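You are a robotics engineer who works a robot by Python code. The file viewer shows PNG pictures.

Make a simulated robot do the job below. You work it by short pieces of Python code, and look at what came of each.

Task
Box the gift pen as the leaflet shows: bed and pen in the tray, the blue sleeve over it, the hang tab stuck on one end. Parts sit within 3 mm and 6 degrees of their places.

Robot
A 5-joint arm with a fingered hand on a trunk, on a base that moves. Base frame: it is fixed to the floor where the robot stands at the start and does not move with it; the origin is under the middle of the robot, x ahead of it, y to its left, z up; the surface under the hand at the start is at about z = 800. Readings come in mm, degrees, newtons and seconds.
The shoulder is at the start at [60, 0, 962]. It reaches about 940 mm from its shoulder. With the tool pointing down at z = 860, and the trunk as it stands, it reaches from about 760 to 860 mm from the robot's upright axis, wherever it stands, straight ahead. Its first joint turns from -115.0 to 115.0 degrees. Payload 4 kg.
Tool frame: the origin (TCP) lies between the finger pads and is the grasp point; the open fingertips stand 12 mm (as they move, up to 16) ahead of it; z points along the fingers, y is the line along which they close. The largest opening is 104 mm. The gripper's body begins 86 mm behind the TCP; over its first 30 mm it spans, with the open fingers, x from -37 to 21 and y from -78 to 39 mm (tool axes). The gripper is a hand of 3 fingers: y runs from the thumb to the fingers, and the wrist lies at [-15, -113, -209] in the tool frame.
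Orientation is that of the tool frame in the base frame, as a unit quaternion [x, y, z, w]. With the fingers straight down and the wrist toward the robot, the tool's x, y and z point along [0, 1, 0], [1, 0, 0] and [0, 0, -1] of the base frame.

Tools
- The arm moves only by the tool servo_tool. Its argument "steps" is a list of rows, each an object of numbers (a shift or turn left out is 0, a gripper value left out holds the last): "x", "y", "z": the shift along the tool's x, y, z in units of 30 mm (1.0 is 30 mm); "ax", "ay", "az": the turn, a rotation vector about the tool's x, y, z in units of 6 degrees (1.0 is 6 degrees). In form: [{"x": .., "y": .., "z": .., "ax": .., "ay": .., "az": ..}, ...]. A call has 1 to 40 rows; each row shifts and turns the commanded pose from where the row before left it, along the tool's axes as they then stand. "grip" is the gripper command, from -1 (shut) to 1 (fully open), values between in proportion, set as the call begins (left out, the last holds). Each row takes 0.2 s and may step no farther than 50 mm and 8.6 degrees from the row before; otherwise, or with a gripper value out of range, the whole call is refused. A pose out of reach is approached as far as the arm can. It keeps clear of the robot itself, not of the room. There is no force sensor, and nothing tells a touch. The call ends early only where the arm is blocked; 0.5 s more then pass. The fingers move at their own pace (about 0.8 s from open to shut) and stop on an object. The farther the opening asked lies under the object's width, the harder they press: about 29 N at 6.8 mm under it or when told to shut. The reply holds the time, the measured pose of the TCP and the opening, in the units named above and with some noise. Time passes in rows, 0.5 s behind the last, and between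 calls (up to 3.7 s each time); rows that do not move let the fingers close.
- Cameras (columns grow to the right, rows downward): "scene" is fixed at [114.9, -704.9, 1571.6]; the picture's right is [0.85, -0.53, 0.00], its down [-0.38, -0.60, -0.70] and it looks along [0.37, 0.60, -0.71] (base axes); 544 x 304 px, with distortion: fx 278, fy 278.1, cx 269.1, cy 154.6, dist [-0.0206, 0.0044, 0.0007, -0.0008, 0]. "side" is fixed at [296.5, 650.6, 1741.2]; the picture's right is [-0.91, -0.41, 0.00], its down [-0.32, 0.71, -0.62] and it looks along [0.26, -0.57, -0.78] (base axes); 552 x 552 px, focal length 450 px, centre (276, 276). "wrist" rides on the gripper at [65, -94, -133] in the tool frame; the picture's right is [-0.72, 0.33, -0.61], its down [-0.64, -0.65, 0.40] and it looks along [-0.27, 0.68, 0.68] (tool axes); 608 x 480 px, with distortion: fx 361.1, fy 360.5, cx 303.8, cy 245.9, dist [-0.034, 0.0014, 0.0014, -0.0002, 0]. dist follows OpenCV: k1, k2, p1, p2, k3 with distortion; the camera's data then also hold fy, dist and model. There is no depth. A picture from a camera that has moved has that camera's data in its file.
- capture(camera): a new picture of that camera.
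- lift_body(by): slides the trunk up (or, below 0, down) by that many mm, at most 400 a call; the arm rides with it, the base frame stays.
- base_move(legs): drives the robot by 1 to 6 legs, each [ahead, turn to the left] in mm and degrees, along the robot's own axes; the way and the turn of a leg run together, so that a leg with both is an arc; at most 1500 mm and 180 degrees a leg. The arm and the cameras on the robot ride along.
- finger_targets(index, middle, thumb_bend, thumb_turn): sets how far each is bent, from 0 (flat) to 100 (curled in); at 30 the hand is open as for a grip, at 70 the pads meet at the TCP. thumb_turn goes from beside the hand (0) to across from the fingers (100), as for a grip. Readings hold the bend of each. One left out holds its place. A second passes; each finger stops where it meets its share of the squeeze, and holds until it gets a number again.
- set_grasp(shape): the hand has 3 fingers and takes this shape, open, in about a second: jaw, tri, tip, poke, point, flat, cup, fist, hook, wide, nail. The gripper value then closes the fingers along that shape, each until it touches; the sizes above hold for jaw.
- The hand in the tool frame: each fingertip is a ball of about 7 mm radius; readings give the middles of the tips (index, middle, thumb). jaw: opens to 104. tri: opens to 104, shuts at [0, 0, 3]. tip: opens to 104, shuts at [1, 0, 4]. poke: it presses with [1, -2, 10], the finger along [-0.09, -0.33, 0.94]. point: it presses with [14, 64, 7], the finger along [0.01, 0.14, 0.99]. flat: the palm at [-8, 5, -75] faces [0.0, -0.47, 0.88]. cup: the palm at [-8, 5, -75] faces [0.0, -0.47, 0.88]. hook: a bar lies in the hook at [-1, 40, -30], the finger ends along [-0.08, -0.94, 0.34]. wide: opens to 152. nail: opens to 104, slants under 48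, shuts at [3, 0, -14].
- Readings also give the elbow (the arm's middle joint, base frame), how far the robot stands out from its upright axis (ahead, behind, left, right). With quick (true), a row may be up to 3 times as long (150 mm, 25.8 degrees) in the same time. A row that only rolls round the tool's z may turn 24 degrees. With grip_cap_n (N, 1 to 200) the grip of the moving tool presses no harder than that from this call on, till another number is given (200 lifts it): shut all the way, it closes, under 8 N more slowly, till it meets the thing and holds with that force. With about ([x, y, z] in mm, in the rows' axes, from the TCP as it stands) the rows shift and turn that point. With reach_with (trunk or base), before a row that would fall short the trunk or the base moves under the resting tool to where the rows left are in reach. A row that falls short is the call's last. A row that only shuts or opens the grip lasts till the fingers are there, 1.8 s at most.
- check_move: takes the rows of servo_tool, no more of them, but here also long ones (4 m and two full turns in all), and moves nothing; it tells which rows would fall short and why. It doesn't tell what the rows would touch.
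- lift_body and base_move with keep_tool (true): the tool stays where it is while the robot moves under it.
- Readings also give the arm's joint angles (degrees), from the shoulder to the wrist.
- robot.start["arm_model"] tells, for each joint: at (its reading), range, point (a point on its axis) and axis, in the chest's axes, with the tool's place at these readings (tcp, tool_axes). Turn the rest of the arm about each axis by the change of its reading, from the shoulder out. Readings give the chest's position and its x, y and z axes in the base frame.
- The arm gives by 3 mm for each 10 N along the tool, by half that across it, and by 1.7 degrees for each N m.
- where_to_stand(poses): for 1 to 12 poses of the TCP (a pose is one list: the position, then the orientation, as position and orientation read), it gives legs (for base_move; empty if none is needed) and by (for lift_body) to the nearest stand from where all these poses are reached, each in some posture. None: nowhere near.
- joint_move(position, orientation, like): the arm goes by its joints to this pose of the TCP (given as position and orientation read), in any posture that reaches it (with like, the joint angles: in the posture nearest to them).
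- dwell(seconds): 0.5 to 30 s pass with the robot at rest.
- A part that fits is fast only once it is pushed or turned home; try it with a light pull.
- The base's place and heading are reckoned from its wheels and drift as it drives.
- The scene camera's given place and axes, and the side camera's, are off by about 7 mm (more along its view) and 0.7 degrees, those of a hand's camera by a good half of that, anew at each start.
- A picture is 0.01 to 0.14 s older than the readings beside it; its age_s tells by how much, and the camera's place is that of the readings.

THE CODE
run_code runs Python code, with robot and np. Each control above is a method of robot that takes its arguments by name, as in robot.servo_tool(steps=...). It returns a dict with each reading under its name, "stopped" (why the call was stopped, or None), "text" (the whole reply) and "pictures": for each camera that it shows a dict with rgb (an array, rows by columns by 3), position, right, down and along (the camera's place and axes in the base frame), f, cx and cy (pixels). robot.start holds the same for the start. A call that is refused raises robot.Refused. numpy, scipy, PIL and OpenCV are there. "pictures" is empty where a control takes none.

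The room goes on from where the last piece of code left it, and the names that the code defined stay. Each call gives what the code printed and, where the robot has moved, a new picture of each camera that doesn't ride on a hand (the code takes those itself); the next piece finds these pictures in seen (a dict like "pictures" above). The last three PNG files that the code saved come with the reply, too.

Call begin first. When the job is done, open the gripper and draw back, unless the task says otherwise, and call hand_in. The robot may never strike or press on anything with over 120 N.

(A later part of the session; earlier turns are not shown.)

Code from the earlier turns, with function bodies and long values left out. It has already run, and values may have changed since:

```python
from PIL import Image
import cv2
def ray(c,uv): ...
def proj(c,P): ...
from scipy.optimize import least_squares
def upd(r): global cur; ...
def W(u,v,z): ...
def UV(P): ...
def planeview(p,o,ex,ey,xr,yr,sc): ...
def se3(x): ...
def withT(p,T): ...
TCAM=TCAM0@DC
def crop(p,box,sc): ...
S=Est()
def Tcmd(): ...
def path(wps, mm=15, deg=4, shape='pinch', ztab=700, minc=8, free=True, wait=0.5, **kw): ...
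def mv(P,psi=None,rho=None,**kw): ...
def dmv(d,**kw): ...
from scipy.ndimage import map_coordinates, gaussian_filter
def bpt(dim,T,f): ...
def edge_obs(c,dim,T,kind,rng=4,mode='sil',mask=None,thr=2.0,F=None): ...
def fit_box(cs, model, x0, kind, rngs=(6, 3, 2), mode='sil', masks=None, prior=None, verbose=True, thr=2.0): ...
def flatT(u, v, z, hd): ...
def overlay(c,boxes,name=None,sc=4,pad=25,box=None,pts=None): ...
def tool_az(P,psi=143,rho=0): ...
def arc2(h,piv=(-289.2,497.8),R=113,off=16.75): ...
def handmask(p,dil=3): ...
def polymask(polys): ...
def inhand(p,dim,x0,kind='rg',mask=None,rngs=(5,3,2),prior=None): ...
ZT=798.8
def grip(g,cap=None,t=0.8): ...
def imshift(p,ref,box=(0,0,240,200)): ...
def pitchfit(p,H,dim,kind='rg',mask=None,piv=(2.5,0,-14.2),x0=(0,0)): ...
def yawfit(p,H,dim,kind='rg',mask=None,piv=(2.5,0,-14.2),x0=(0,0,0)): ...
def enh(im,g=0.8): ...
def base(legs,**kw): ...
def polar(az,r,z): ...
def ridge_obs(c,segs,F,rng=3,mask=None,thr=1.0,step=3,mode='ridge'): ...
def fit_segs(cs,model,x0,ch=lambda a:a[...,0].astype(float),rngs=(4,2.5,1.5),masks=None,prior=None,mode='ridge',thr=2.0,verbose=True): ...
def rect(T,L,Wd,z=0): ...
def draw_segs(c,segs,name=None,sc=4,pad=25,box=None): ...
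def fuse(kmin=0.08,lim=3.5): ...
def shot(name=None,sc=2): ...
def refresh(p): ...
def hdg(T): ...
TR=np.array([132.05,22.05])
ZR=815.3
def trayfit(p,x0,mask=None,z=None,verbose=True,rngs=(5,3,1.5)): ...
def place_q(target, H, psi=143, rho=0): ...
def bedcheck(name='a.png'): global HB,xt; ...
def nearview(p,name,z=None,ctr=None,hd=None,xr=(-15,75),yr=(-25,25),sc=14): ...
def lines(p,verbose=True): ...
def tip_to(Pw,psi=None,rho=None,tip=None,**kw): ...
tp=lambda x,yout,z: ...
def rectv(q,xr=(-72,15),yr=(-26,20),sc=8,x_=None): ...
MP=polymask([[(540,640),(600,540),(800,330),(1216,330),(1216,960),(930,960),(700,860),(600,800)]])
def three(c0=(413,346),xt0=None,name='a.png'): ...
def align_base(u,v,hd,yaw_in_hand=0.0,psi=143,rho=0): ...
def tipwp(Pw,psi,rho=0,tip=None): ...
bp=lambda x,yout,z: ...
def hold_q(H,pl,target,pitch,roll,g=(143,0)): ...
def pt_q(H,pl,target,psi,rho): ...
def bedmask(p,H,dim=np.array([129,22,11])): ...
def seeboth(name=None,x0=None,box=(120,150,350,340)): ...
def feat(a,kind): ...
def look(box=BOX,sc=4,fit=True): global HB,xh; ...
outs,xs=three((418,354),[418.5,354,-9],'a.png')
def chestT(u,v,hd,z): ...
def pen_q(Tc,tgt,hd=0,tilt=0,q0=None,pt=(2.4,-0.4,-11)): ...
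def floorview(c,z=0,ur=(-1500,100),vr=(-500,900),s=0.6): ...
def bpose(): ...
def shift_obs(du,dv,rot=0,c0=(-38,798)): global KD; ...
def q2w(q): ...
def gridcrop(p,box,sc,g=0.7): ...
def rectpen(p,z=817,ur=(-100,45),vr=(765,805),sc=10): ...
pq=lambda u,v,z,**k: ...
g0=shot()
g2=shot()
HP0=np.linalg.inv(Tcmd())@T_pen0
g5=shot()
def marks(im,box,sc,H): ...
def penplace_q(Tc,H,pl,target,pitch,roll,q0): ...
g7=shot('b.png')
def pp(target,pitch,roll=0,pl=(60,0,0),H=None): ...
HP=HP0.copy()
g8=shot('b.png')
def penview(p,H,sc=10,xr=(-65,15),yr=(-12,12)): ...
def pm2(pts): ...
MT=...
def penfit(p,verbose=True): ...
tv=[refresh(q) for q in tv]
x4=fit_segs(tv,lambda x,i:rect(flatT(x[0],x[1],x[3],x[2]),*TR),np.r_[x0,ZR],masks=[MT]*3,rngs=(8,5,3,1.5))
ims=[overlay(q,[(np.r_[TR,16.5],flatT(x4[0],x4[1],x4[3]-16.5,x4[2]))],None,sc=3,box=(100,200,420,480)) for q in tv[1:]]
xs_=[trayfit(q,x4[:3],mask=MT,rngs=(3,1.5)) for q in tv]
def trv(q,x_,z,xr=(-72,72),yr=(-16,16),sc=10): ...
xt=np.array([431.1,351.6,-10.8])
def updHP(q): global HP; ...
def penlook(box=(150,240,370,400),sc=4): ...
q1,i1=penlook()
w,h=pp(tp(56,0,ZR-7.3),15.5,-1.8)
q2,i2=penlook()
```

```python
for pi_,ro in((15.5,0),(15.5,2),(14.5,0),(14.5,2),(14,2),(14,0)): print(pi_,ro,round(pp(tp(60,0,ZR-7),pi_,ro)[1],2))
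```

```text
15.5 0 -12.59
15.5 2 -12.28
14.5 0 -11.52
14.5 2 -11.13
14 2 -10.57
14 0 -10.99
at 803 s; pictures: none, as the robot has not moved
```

```python
w,h=pp(tp(58,0.1,ZR-6.8),14.2,0.5);path([w],shape='pen',ztab=780,minc=2,mm=1,deg=0.7,free=False);q1,i1=penlook()
w,h=pp(tp(60.4,0.1,ZR-6.8),14.2,0.5);path([w],shape='pen',ztab=780,minc=2,mm=1,deg=0.7,free=False);q2,i2=penlook()
Image.fromarray(np.hstack([i1,i2])).save('a.png')
Image.fromarray(np.vstack([trv(q,xt,ZR,yr=(-20,20)) for q in(q1,q2)])).save('b.png')
```

```text
clip edge slope -4.28 deg at0 1.40 at35 -1.21 n 31 rms 0.04
  cap,mid,tip in tray frame [[58.0, -1.3, -6.8], [-0.2, 0.4, 7.9], [-58.3, 2.1, 22.6]] hd -12.46
clip edge slope -4.42 deg at0 1.37 at35 -1.33 n 31 rms 0.04
  cap,mid,tip in tray frame [[60.4, -0.1, -6.8], [2.3, 2.0, 7.9], [-55.9, 4.0, 22.6]] hd -12.83
at 807 s; pictures: scene, side, a.png, b.png
```

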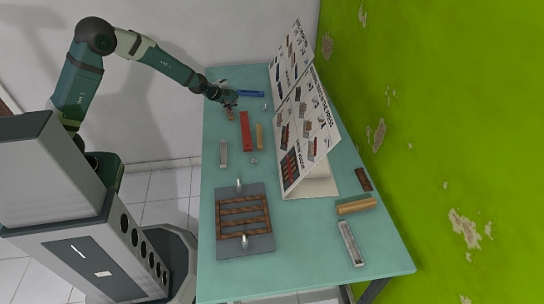

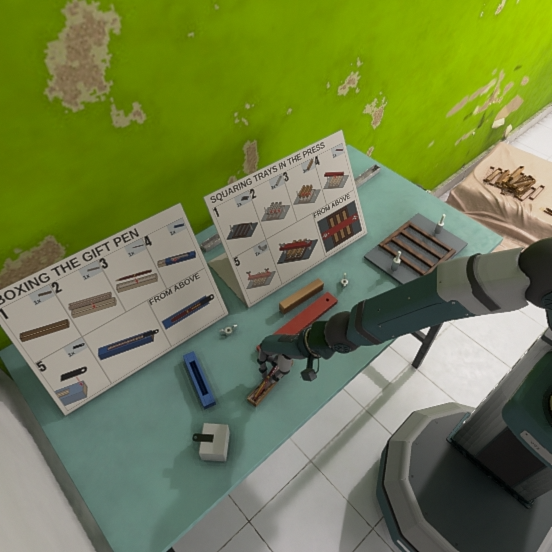

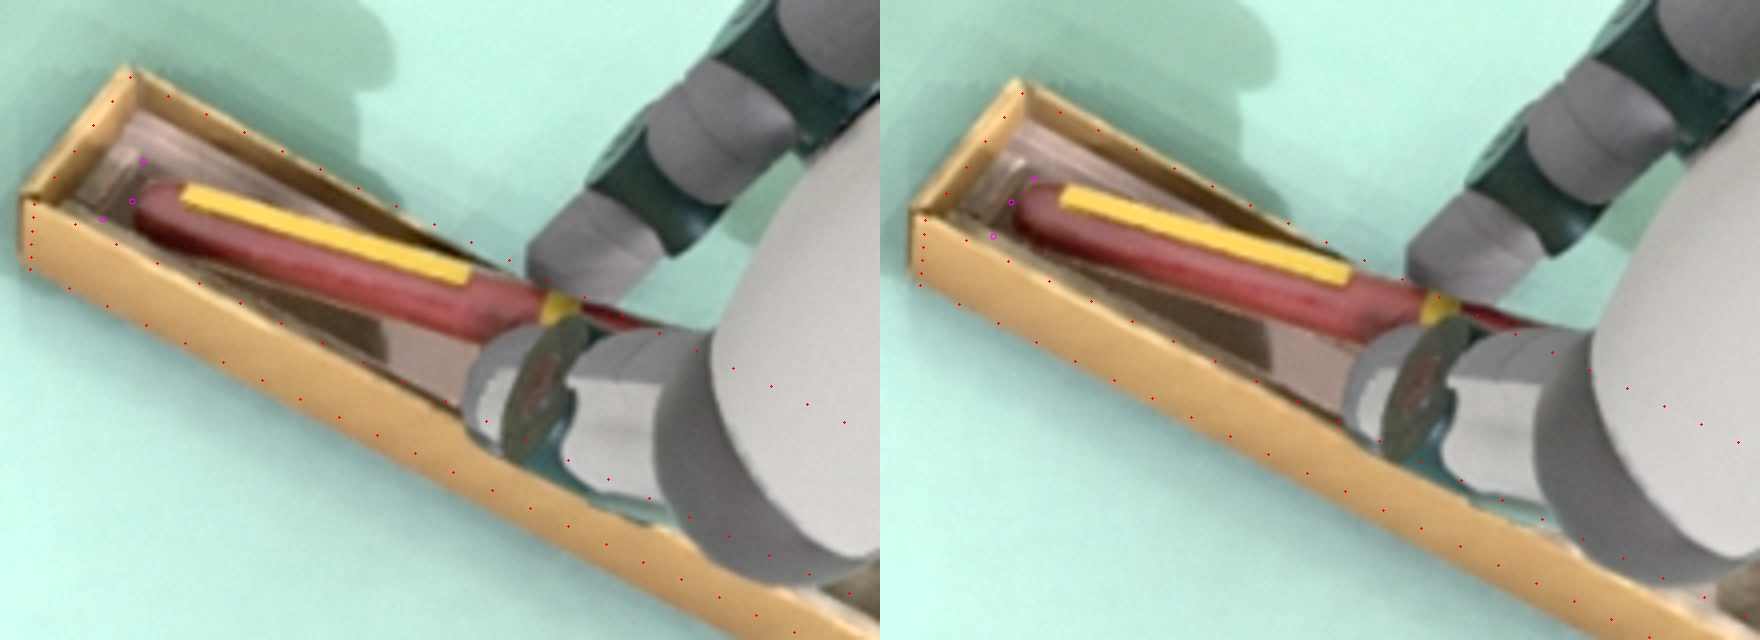

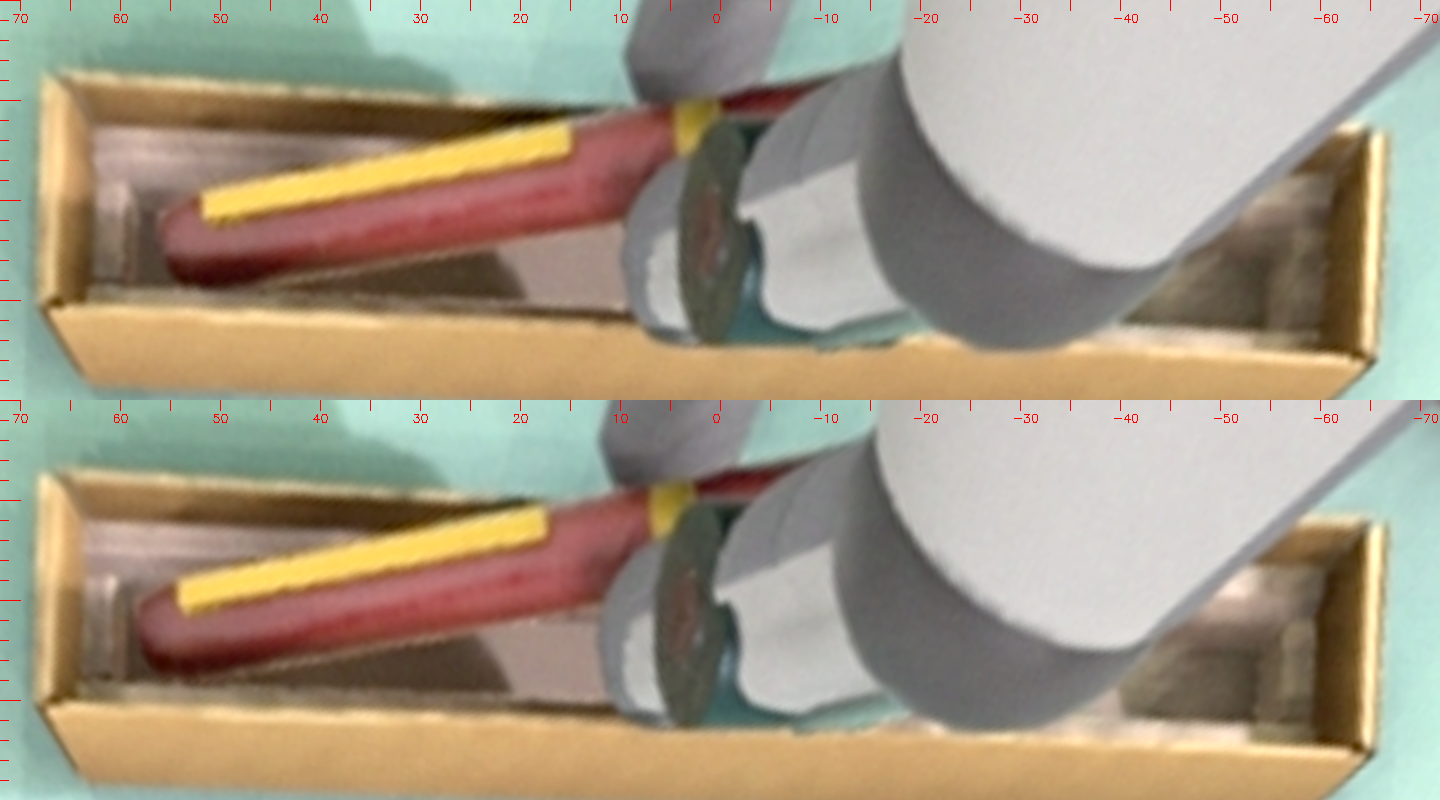

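```python
dmv([0,0,8],mm=2,shape='pen',minc=2);dmv([0,0,18],mm=5,shape='pen',minc=2)
w,h=pp(tp(56,32,ZR+20),16.5);path([w],shape='pen',ztab=800,minc=5,mm=6,deg=2)
q=shot();yaw=updHP(q);x1=trayfit(q,[432.3,349.7,-8.6],mask=MT,rngs=(6,4,3,1.5))
Image.fromarray(trv(q,x1,ZR,yr=(-20,20))).save('a.png')
Tt=flatT(x1[0],x1[1],0,x1[2]);h0=pp(tp(60,0,ZR-7),16.5)[1]
Tc2=S.Tc.copy();Tc2[:3,3]+=50*S.Tc[:3,0];h50=penplace_q(Tc2,HP,(60,0,0),tp(60,0,ZR-7),16.5,0,S.q)[2]
print(yaw,h0,h50,'ahead',50*(x1[2]+0.3-h0)/(h50-h0))
```

```text
clip edge slope -4.19 deg at0 1.48 at35 -1.08 n 31 rms 0.04
segs [432.39 349.14  -8.95] n 83 med 0.26
-3.888598720049126 -15.295503028932256 -11.307896305268716 ahead 83.30562631862098
at 812 s; pictures: scene, side, a.png
```

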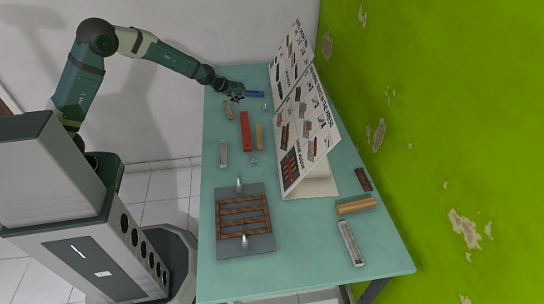

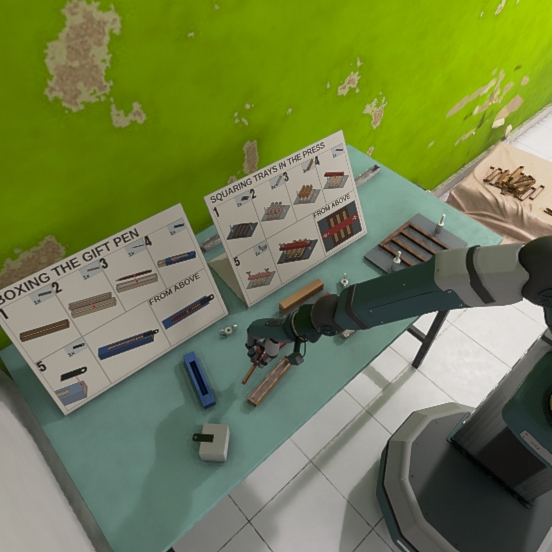

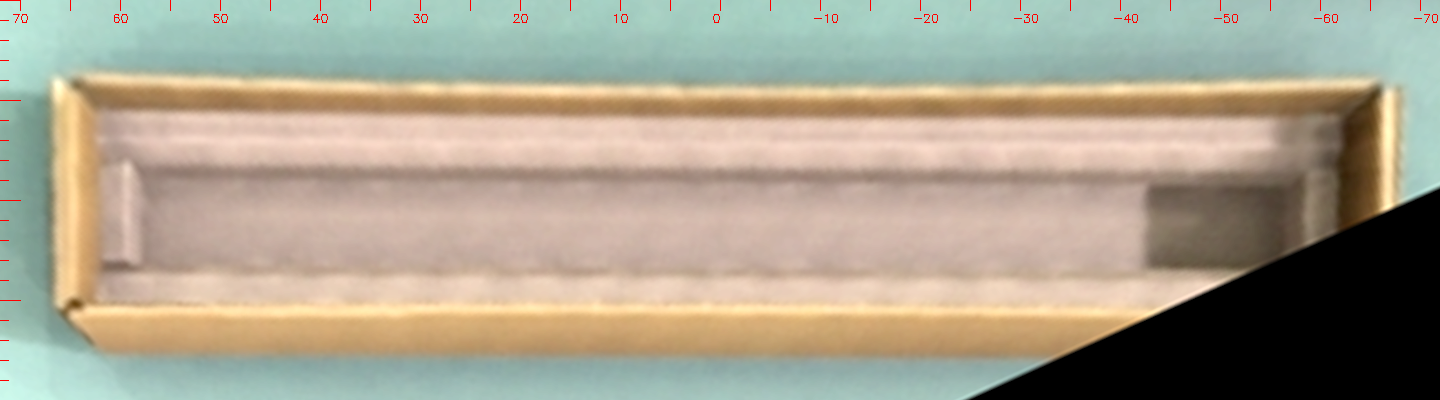

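```python
def reg(pa_,pb_,box):
    x0,y0,x1,y1=box;A=cv2.cvtColor(pa_['rgb'],cv2.COLOR_RGB2GRAY).astype(np.float32);B=cv2.cvtColor(pb_['rgb'],cv2.COLOR_RGB2GRAY).astype(np.float32)
    A=cv2.resize(A[y0:y1,x0:x1],None,fx=8,fy=8,interpolation=cv2.INTER_CUBIC);B=cv2.resize(B[y0-7:y1+7,x0-7:x1+7],None,fx=8,fy=8,interpolation=cv2.INTER_CUBIC)
    R=cv2.matchTemplate(B,A,cv2.TM_CCOEFF_NORMED);k=np.unravel_index(R.argmax(),R.shape);return np.round([k[1]/8-7,k[0]/8-7,R.max()],2)
for nm,qq in(('g2',g2),('g5',g5),('g7',g7),('g8',g8),('tv',tv[1]),('now',q)):
    print(nm,round(np.degrees(penfit(qq,False)[0]),2),'thumb',reg(g2,qq,(272,330,305,354)),'index',reg(g2,qq,(298,278,322,300)))
dmv([0,0,55],mm=8,shape='pen')
base([[78,0]]);print(bpose())
xg=x1.copy();Tt=flatT(xg[0],xg[1],0,xg[2])
w,h=pp(tp(56,32,ZR+22),16.5);path([w],shape='pen',ztab=800,minc=5,mm=8,deg=2)
q=shot('b.png');yaw=updHP(q);x1=trayfit(q,xg,mask=MT,rngs=(12,8,5,3,1.5))
Image.fromarray(trv(q,x1,ZR,yr=(-20,20))).save('a.png')
Tt=flatT(x1[0],x1[1],0,x1[2]);print(yaw,pp(tp(60,0,ZR-7),16.5)[1])
```

```text
g2 -0.47 thumb [0. 0. 1.] index [0. 0. 1.]
g5 -1.02 thumb [0. 0. 1.] index [0. 0. 1.]
g7 -1.96 thumb [ 0.38 -0.38  0.97] index [0.   0.38 0.92]
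g8 1.37 thumb [ 0.   -3.75  0.98] index [0.12 0.   0.93]
tv -2.83 thumb [ 0.38 -1.12  0.99] index [0.12 0.12 0.93]
now -4.19 thumb [ 1.12 -1.88  0.99] index [0.38 0.5  0.93]
base [-95.2, 136.8, 67.4] uv [  87.01 -142.15] hd from +u 1.09 chest [-95.4, 134.6, 1000.1] shoulder [ 144.9  -142.65 1000.1 ]
[  87.01 -142.15   -1.09]
clip edge slope -3.91 deg at0 1.15 at35 -1.24 n 31 rms 0.04
segs [431.75 347.67  -8.77] n 96 med 0.33
-3.6113610772438878 -8.701434338302823
at 820 s; pictures: scene, side, b.png, a.png
```

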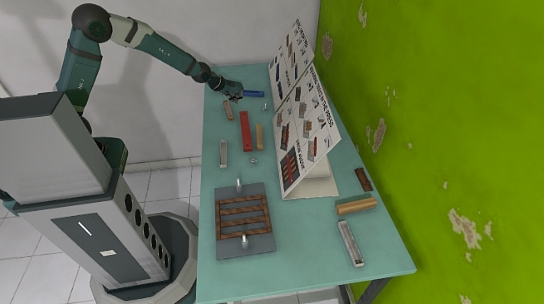

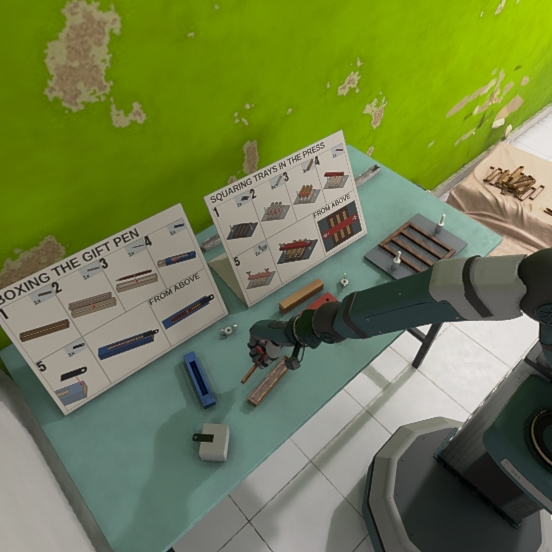

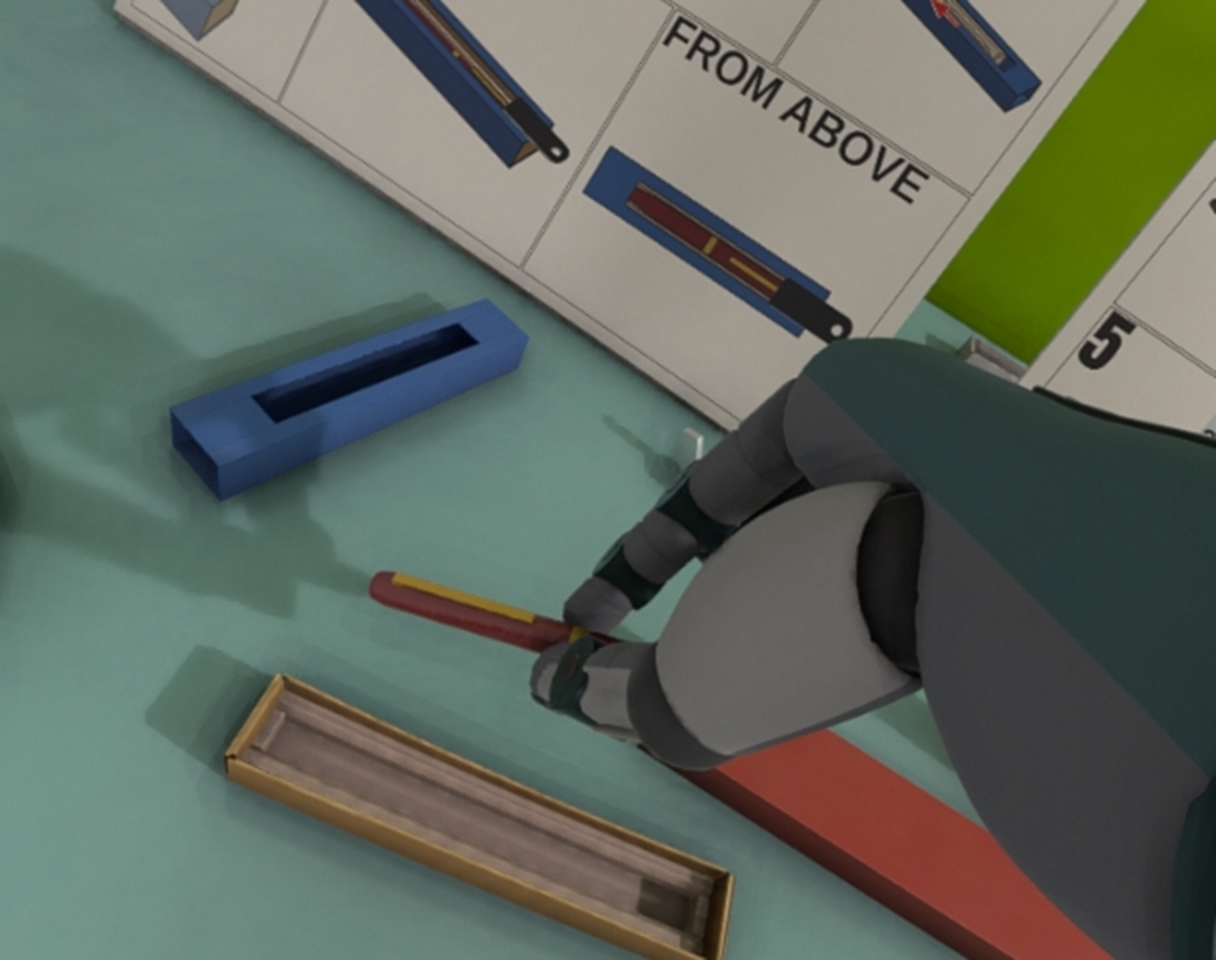

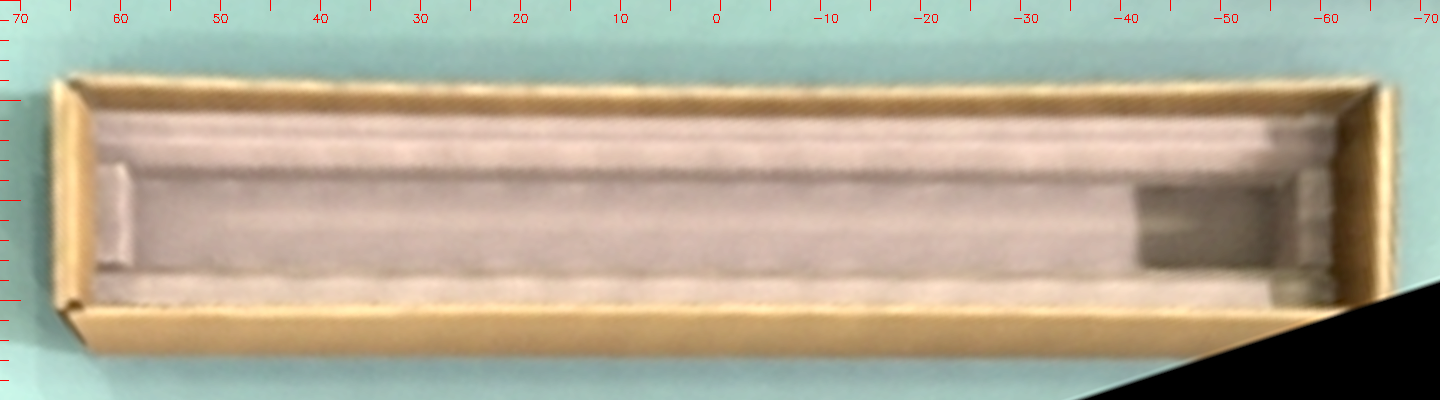

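```python
def clipends(p):
    a=penfit(p,False);c=withT(p,TCAM);H=HP0;out=[]
    ss=np.arange(5,62,0.05);pts=[]
    prof=[]
    for dy in(1.0,1.5,2.0):
        P=H[:3,3]+ss[:,None]*H[:3,0]-(np.polyval(a,ss)+dy)[:,None]*H[:3,1];uv=proj(c,P)
        f=[map_coordinates(p['rgb'][...,k].astype(float),[uv[:,1],uv[:,0]],order=3) for k in range(3)];prof.append(f[1])
    g=np.gradient(gaussian_filter(np.mean(prof,0),4))
    def cen(lo,hi,sg):
        m=(ss>lo)&(ss<hi);w=np.clip(sg*g[m]-0.4*(sg*g[m]).max(),0,None);return w@ss[m]/w.sum()
    s0,s1=cen(12,18,1),cen(51.5,56,-1)
    return a,s0,s1
def pen3d(p,verbose=True):
    a,s0,s1=clipends(p);c=withT(p,TCAM);H=HP0
    uv=proj(c,[H[:3,3]+s*H[:3,0]-np.polyval(a,s)*H[:3,1] for s in(s0,s1)])
    return uv,a,s0,s1
uvr,_,_,_=pen3d(g0);cT=withT(g2,TCAM);Hi=np.linalg.inv(HP0)
def onplane(uv,z):
    d=ray(cT,uv)@Hi[:3,:3].T;o=(Hi@np.r_[cT['position'],1])[:3];return o+d*((z-o[2])/d[:,2])[:,None]
print('cam in pen frame',(Hi@np.r_[cT['position'],1])[:3])
REF=onplane((uvr+pen3d(g2)[0])/2,5.5);print(REF)
def penpose(p):
    uv=pen3d(p)[0]
    f=lambda x:(proj(cT,[(HP0@se3([x[0],x[1],0,0,x[2],x[3]])@np.r_[r,1])[:3] for r in REF])-uv).ravel()
    return least_squares(f,np.zeros(4)).x
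for nm,qq in(('g0',g0),('g2',g2),('g5',g5),('g7',g7),('g8',g8),('tv0',tv[0]),('tv1',tv[1]),('tv2',tv[2]),('q1',q1),('q2',q2),('now',q)):
    _,a,s0,s1=pen3d(qq);print(nm,round(np.degrees(a[0]),2),round(s0,2),round(s1,2),round(s1-s0,2),'dx,dy,pitch,yaw',penpose(qq))
```

```text
cam in pen frame [-24.33  94.62 152.95]
[[13.26  2.64  5.5 ]
 [51.13  2.84  5.5 ]]
g0 -0.14 14.46 53.86 39.4 dx,dy,pitch,yaw [-0.19  0.12 -0.29  0.02]
g2 -0.47 14.88 54.04 39.17 dx,dy,pitch,yaw [ 0.19 -0.12  0.28 -0.01]
g5 -1.02 14.86 53.88 39.02 dx,dy,pitch,yaw [0.18 0.13 0.62 0.33]
g7 -1.96 15.23 54.12 38.89 dx,dy,pitch,yaw [ 0.57 -0.28  0.91  1.08]
g8 1.37 15.55 54.58 39.02 dx,dy,pitch,yaw [ 0.75 -0.02  0.58 -2.03]
tv0 -2.9 15.14 53.8 38.66 dx,dy,pitch,yaw [ 0.5  -0.27  1.43  1.68]
tv1 -2.83 15.16 53.82 38.66 dx,dy,pitch,yaw [ 0.51 -0.24  1.44  1.61]
tv2 -3.08 15.14 53.78 38.64 dx,dy,pitch,yaw [ 0.5  -0.36  1.47  1.84]
q1 -4.28 14.9 53.72 38.82 dx,dy,pitch,yaw [ 0.37 -0.42  0.92  3.38]
q2 -4.42 14.85 53.71 38.86 dx,dy,pitch,yaw [ 0.34 -0.4   0.81  3.59]
now -3.91 14.99 53.23 38.24 dx,dy,pitch,yaw [ 0.34 -0.18  2.39  2.08]
at 820 s; pictures: none, as the robot has not moved
```

```python
xt=x1+[0,0,0.4];Tt=flatT(xt[0],xt[1],0,xt[2])
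def updHP(q):
    global HP
    a=penfit(q);yaw=np.degrees(a[0])+1.1;yo=-0.8+(a[1]-0.87)
    HP=HP0@se3([0,-yo,0,0,1.3,-yaw])@se3([-1.0,0,0,0,0,0]);return yaw
updHP(q)
for pi_ in(17,17.5,18,18.5): print(pi_,round(pp(tp(60,0,ZR-7),pi_,0)[1],2),xt[2])
w,h=pp(tp(55,0,ZR+12),18);path([w],shape='pen',ztab=800,minc=5,mm=5,deg=2);q1,i1=penlook()
w,h=pp(tp(55.5,0,ZR-2),18);path([w],shape='pen',ztab=790,minc=2,mm=2.5,deg=1);q2,i2=penlook()
w,h=pp(tp(57,0,ZR-7.2),18);path([w],shape='pen',ztab=780,minc=2,mm=1.2,deg=1,free=False);q3,i3=penlook()
Image.fromarray(np.vstack([trv(q,xt,ZR,yr=(-20,20)) for q in(q1,q2,q3)])).save('b.png')
```

```text
clip edge slope -3.91 deg at0 1.15 at35 -1.24 n 31 rms 0.04
17 -7.01 -8.372347413216119
17.5 -7.56 -8.372347413216119
18 -8.12 -8.372347413216119
18.5 -8.69 -8.372347413216119
clip edge slope -3.98 deg at0 1.15 at35 -1.28 n 31 rms 0.06
  cap,mid,tip in tray frame [[55.0, -0.2, 12.2], [-2.1, -0.9, 30.8], [-59.1, -1.6, 49.3]] hd -7.71
clip edge slope -4.07 deg at0 1.20 at35 -1.29 n 31 rms 0.05
  cap,mid,tip in tray frame [[55.6, -0.5, -2.2], [-1.5, -1.0, 16.3], [-58.5, -1.5, 34.9]] hd -7.88
clip edge slope -3.75 deg at0 1.06 at35 -1.23 n 31 rms 0.05
  cap,mid,tip in tray frame [[57.0, 0.2, -7.2], [-0.1, -0.5, 11.3], [-57.1, -1.2, 29.9]] hd -7.68
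at 826 s; pictures: scene, side, b.png
```

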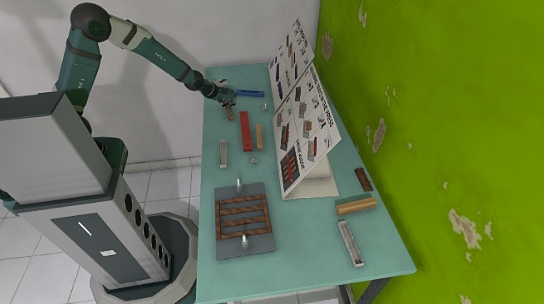

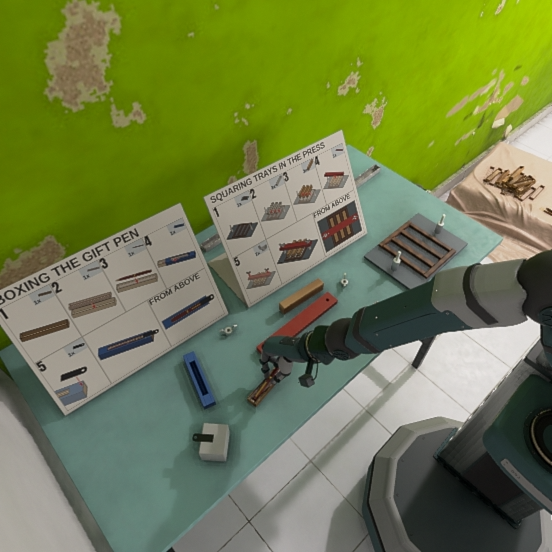

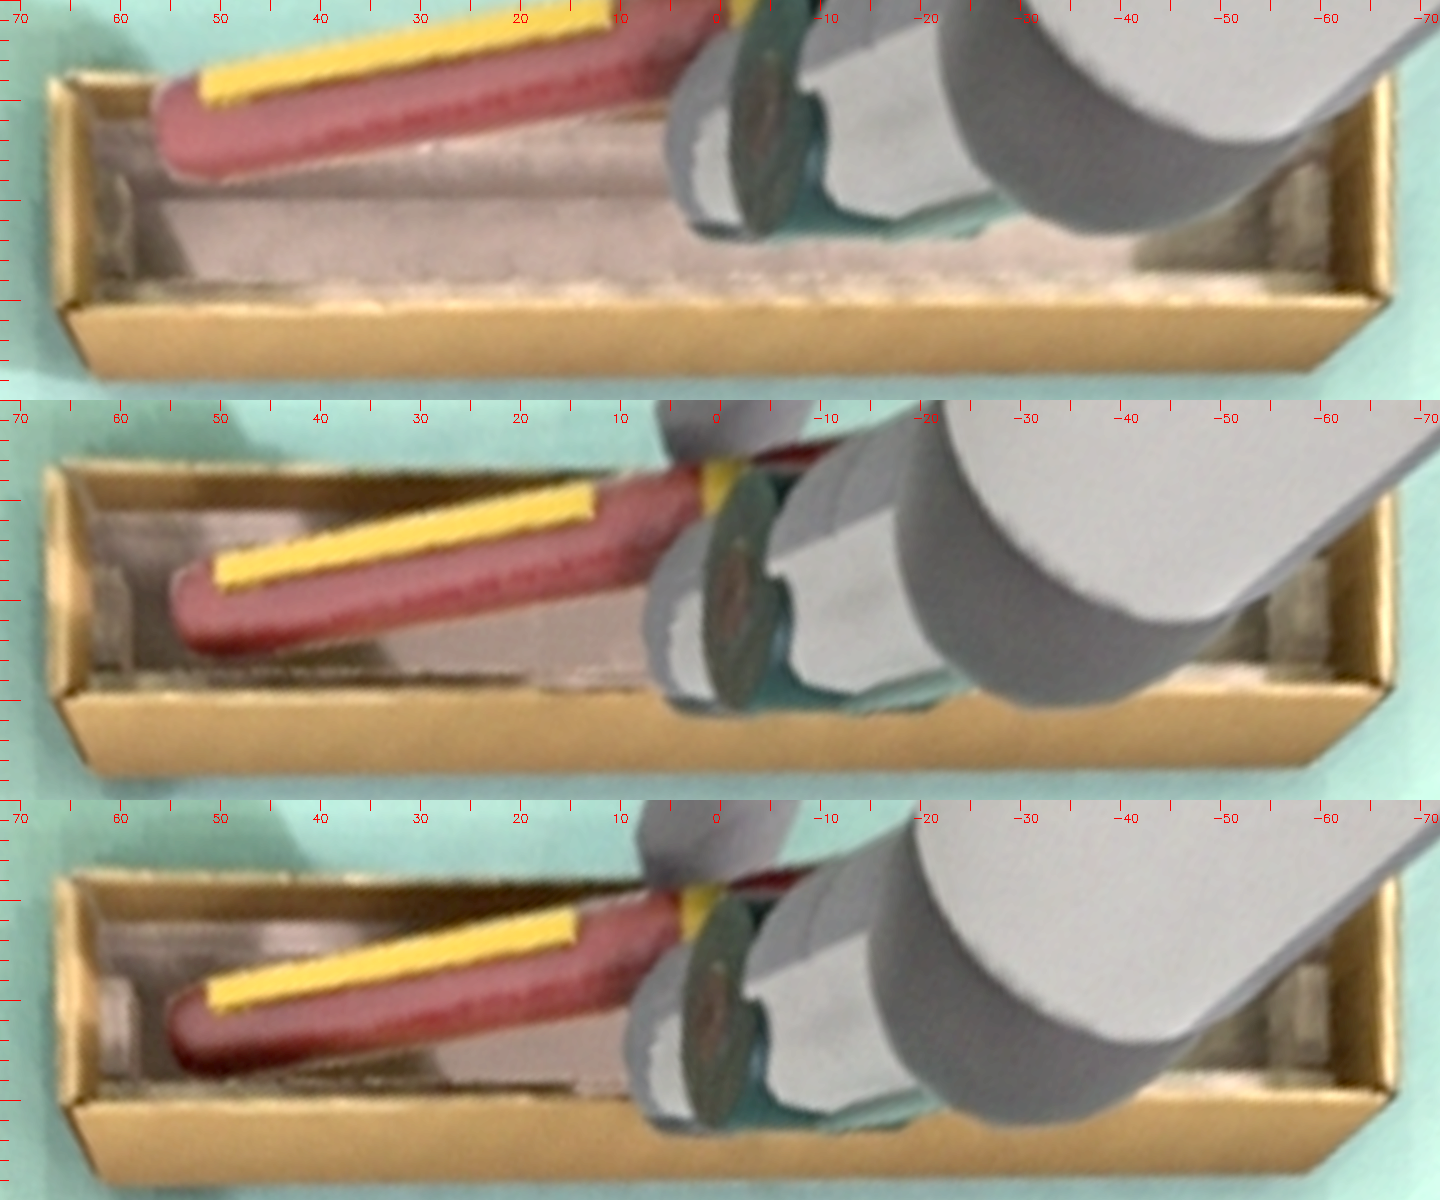

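```python
c_=UV(tp(-0.3,1.0,0));xt=np.array([c_[0],c_[1],-8.8]);Tt=flatT(xt[0],xt[1],0,xt[2])
w,h=pp(tp(60.2,0,ZR-7.2),18.8);print(h);path([w],shape='pen',ztab=780,minc=2,mm=0.8,deg=0.5,free=False);q3,i3=penlook()
Image.fromarray(np.vstack([trv(q3,xt,ZR,yr=(-20,20)),trv(q3,xt,ZR-7.5,yr=(-20,20))])).save('b.png');print(penpose(q3))
```

```text
-8.834826926626173
clip edge slope -3.31 deg at0 1.10 at35 -0.92 n 31 rms 0.05
  cap,mid,tip in tray frame [[60.2, 0.5, -7.2], [3.4, 0.1, 12.1], [-53.4, -0.4, 31.5]] hd -8.37
[ 0.31 -0.16  1.2   2.24]
at 828 s; pictures: scene, side, b.png
```

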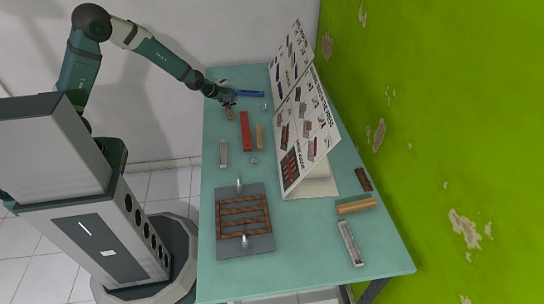

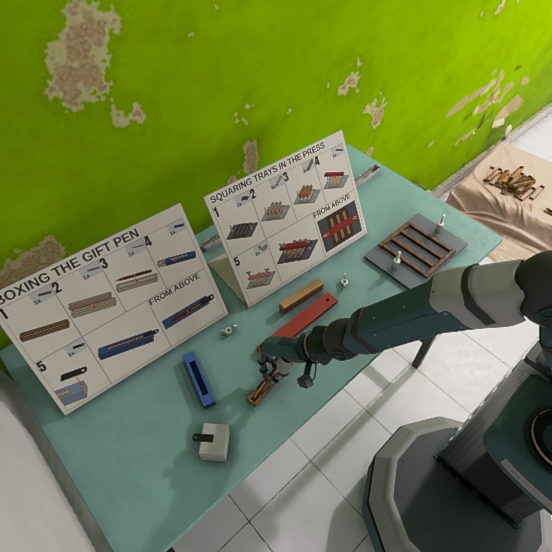

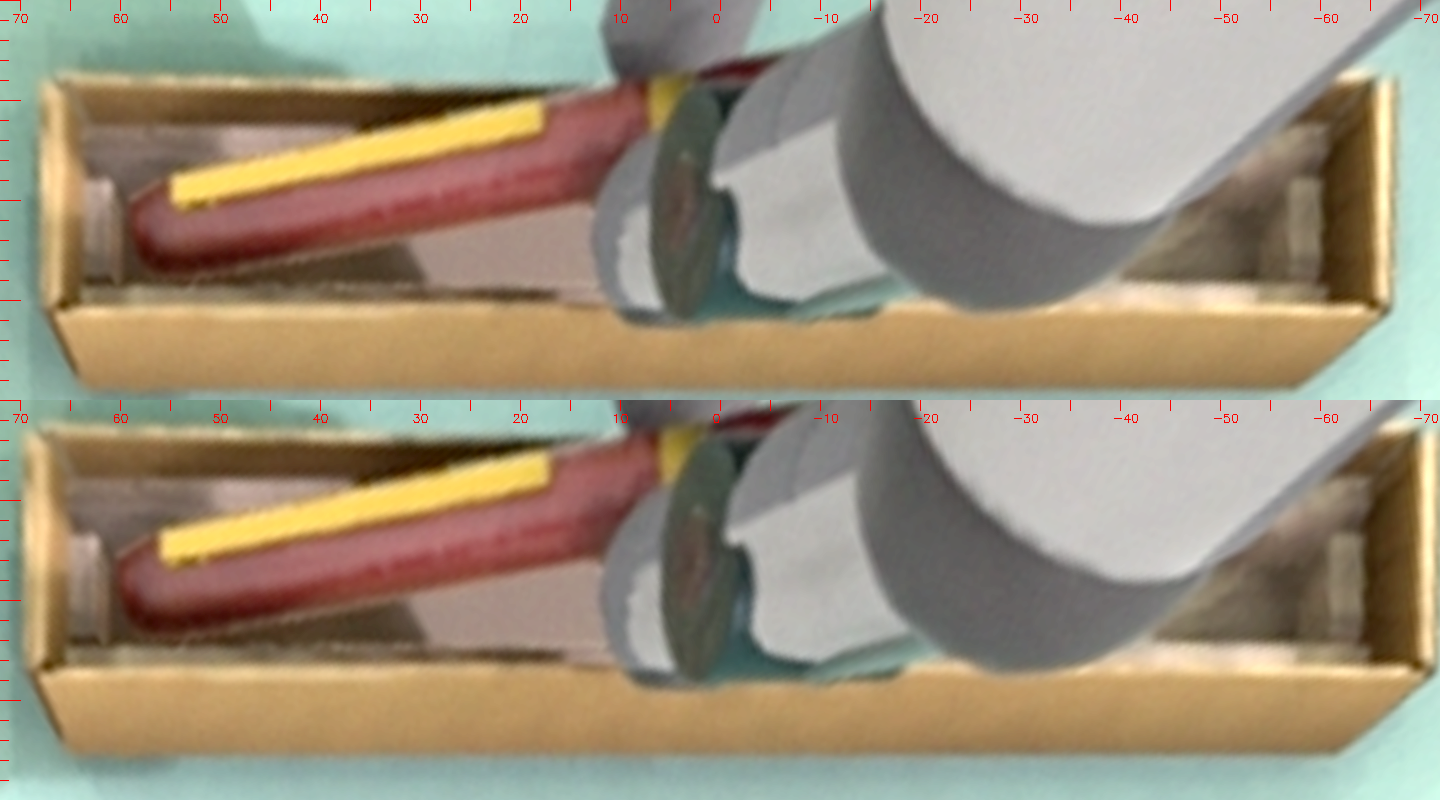

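```python
w,h=pp(tp(61.6,0.3,ZR-7.2),18.8);path([w],shape='pen',ztab=780,minc=2,mm=0.8,deg=0.5,free=False);q3,i3=penlook()
grip(-0.5,t=1.5);q4=shot()
dmv([0,0,30],mm=6,shape='tip',minc=2)
w,h=pp(tp(56,32,ZR+25),15);path([w],shape='tip',ztab=800,minc=5,mm=8,deg=2);q5_=shot()
x1=trayfit(q5_,xt,mask=MT,rngs=(6,4,3,1.5))
Image.fromarray(np.vstack([trv(q3,xt,ZR,yr=(-20,20)),trv(q4,xt,ZR,yr=(-20,20)),trv(q5_,x1,ZR-6,yr=(-20,20))])).save('b.png')
```

```text
clip edge slope -2.49 deg at0 1.12 at35 -0.40 n 31 rms 0.05
  cap,mid,tip in tray frame [[61.6, 1.2, -7.2], [4.8, -0.0, 12.1], [-52.0, -1.2, 31.5]] hd -7.64
grip -0.5 gap 25.6 [[-0.2, 19.7, 3.7], [-8.4, -4.1, -47.1], [0.7, -21.1, 2.6]] [59.0, 93.0, 60.0, 100.0]
segs [431.32 349.48  -8.41] n 86 med 0.2
at 835 s; pictures: scene, side, b.png
```

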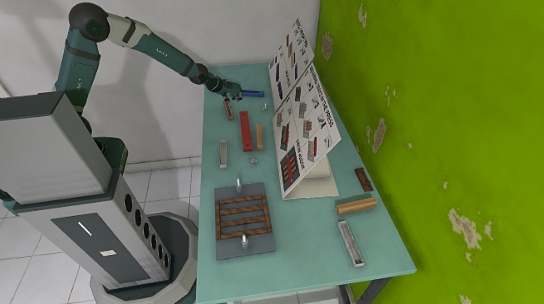

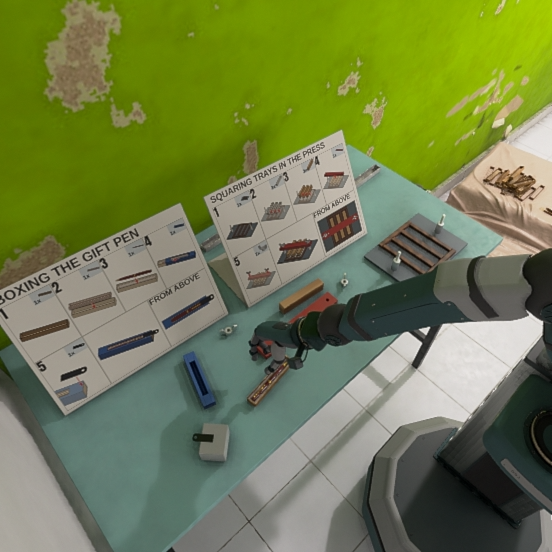

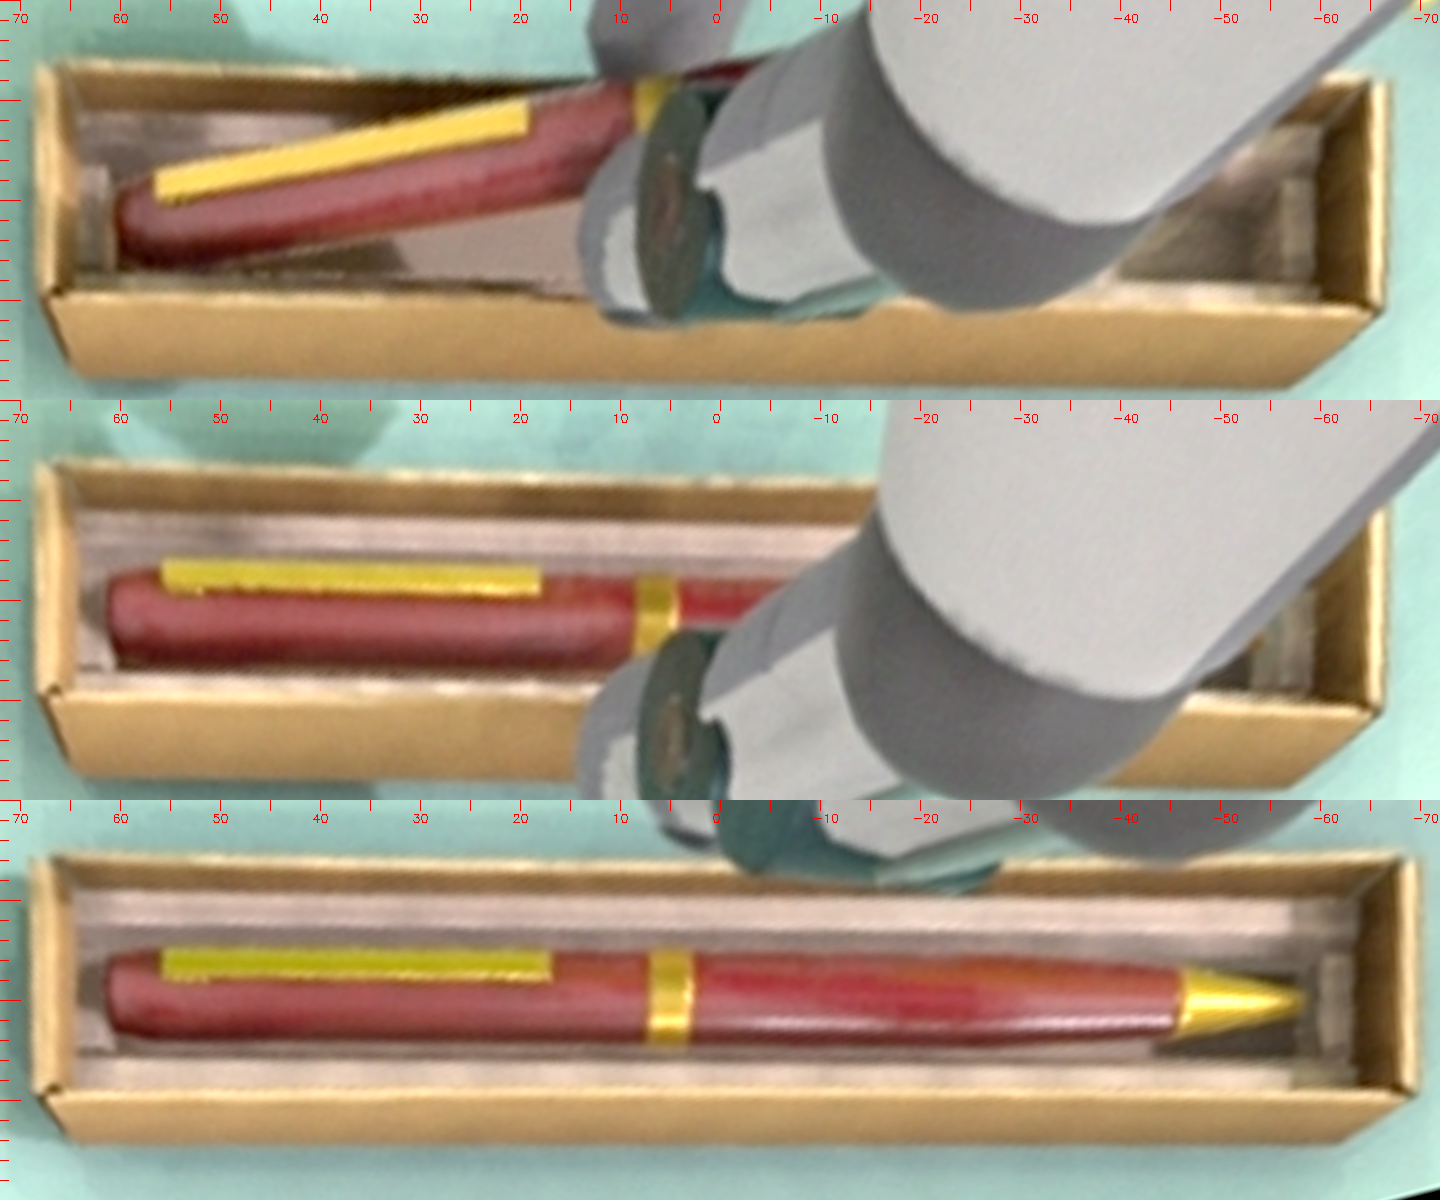

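```python
xt=x1+[0,0,0.1];Tt=flatT(xt[0],xt[1],0,xt[2])
dmv([0,0,50],mm=10,shape='tip')
mv(polar(-70,520,930),143,0,mm=15)
base([[float(345-bpose()[0]),0]]);print(bpose())
mv(W(430,390,900),143,0,mm=15)
upd(robot.set_grasp(shape='poke'))
outs,xs=three((xt[0]-8,xt[1]+3),xt,'a.png')
```

```text
base [4.9, 373.1, 67.4] uv [ 343.62 -145.45] hd from +u 1.09 chest [5.7, 372.2, 1000.3] shoulder [ 403.1  -145.54 1000.3 ]
[ 343.62 -145.45   -1.09]
segs [434.3  349.95  -8.74] n 94 med 0.24
cam: x 71.4 yout -39.6 z 206.5
segs [432.9  348.71  -8.39] n 91 med 0.21
cam: x 77.5 yout 24.8 z 222.1
segs [432.26 350.17  -7.95] n 99 med 0.28
cam: x 73.8 yout -117.8 z 181.2
at 854 s; pictures: scene, side, a.png
```

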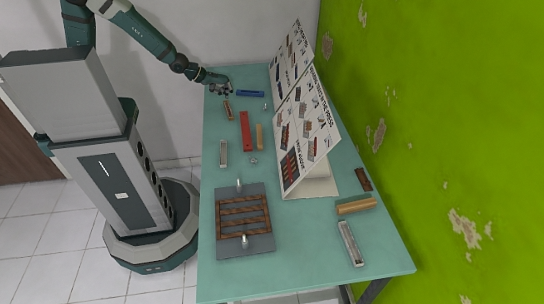

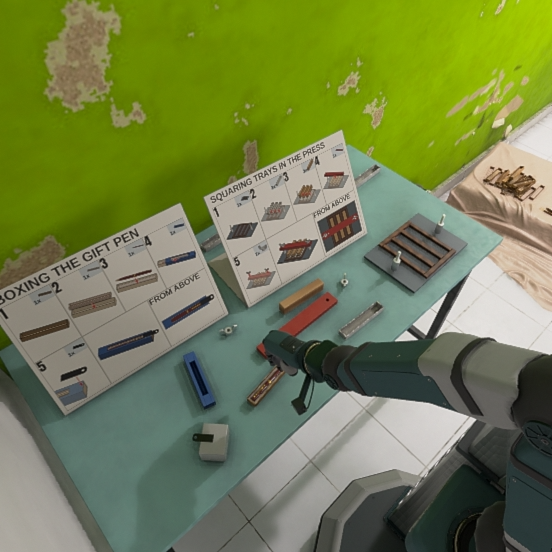

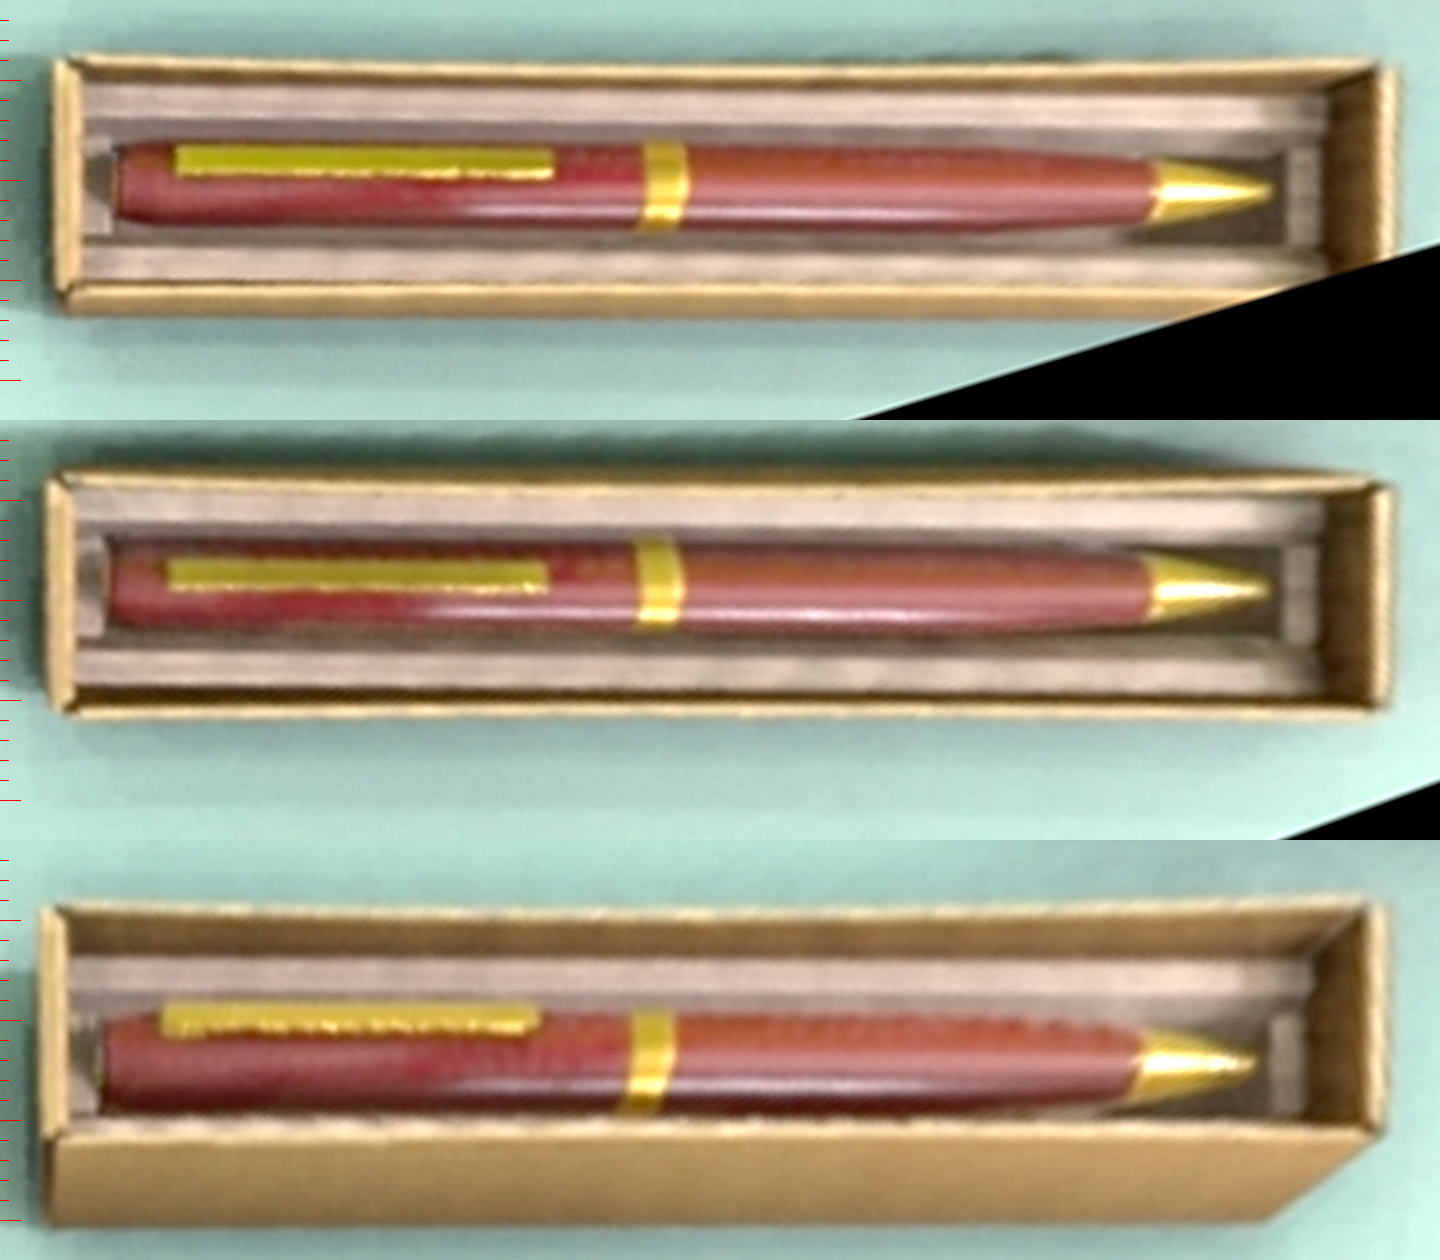

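```python
xt=np.mean(xs,0);print(xt)
sv=[]
for u,v,z,ps in((505,470,890,150),(500,400,880,135),(540,470,900,160)):
    mv(W(u,v,z),ps,0,shape='poke',mm=15);sv.append(shot())
sv=[refresh(q) for q in sv]
Image.fromarray(np.hstack([enh(crop(q,(0,100,320,480),2)) for q in sv])).save('a.png')
xs0=fit_box(sv,lambda x,i:(np.array([134,26.7,19.5]),flatT(x[0],x[1],ZT,x[2])),[562,447,104],'bg',rngs=(20,12,6,3),masks=[MP]*3)
xs6=fit_box(sv,lambda x,i:(x[3:6],flatT(x[0],x[1],ZT,x[2])),np.r_[xs0,134,26.7,19.5],'bg',rngs=(3,2),masks=[MP]*3)
Image.fromarray(np.hstack([overlay(q,[(xs6[3:],flatT(xs6[0],xs6[1],ZT,xs6[2]))],None,sc=2,box=(0,100,320,480)) for q in sv])).save('a.png')
```

```text
[433.15 349.61  -8.36]
fit [549.96 459.84 106.23] n 318 med 0.53
fit [550.07 460.03 106.23 134.41  26.24  19.24] n 279 med 0.37
at 861 s; pictures: scene, side, a.png
```

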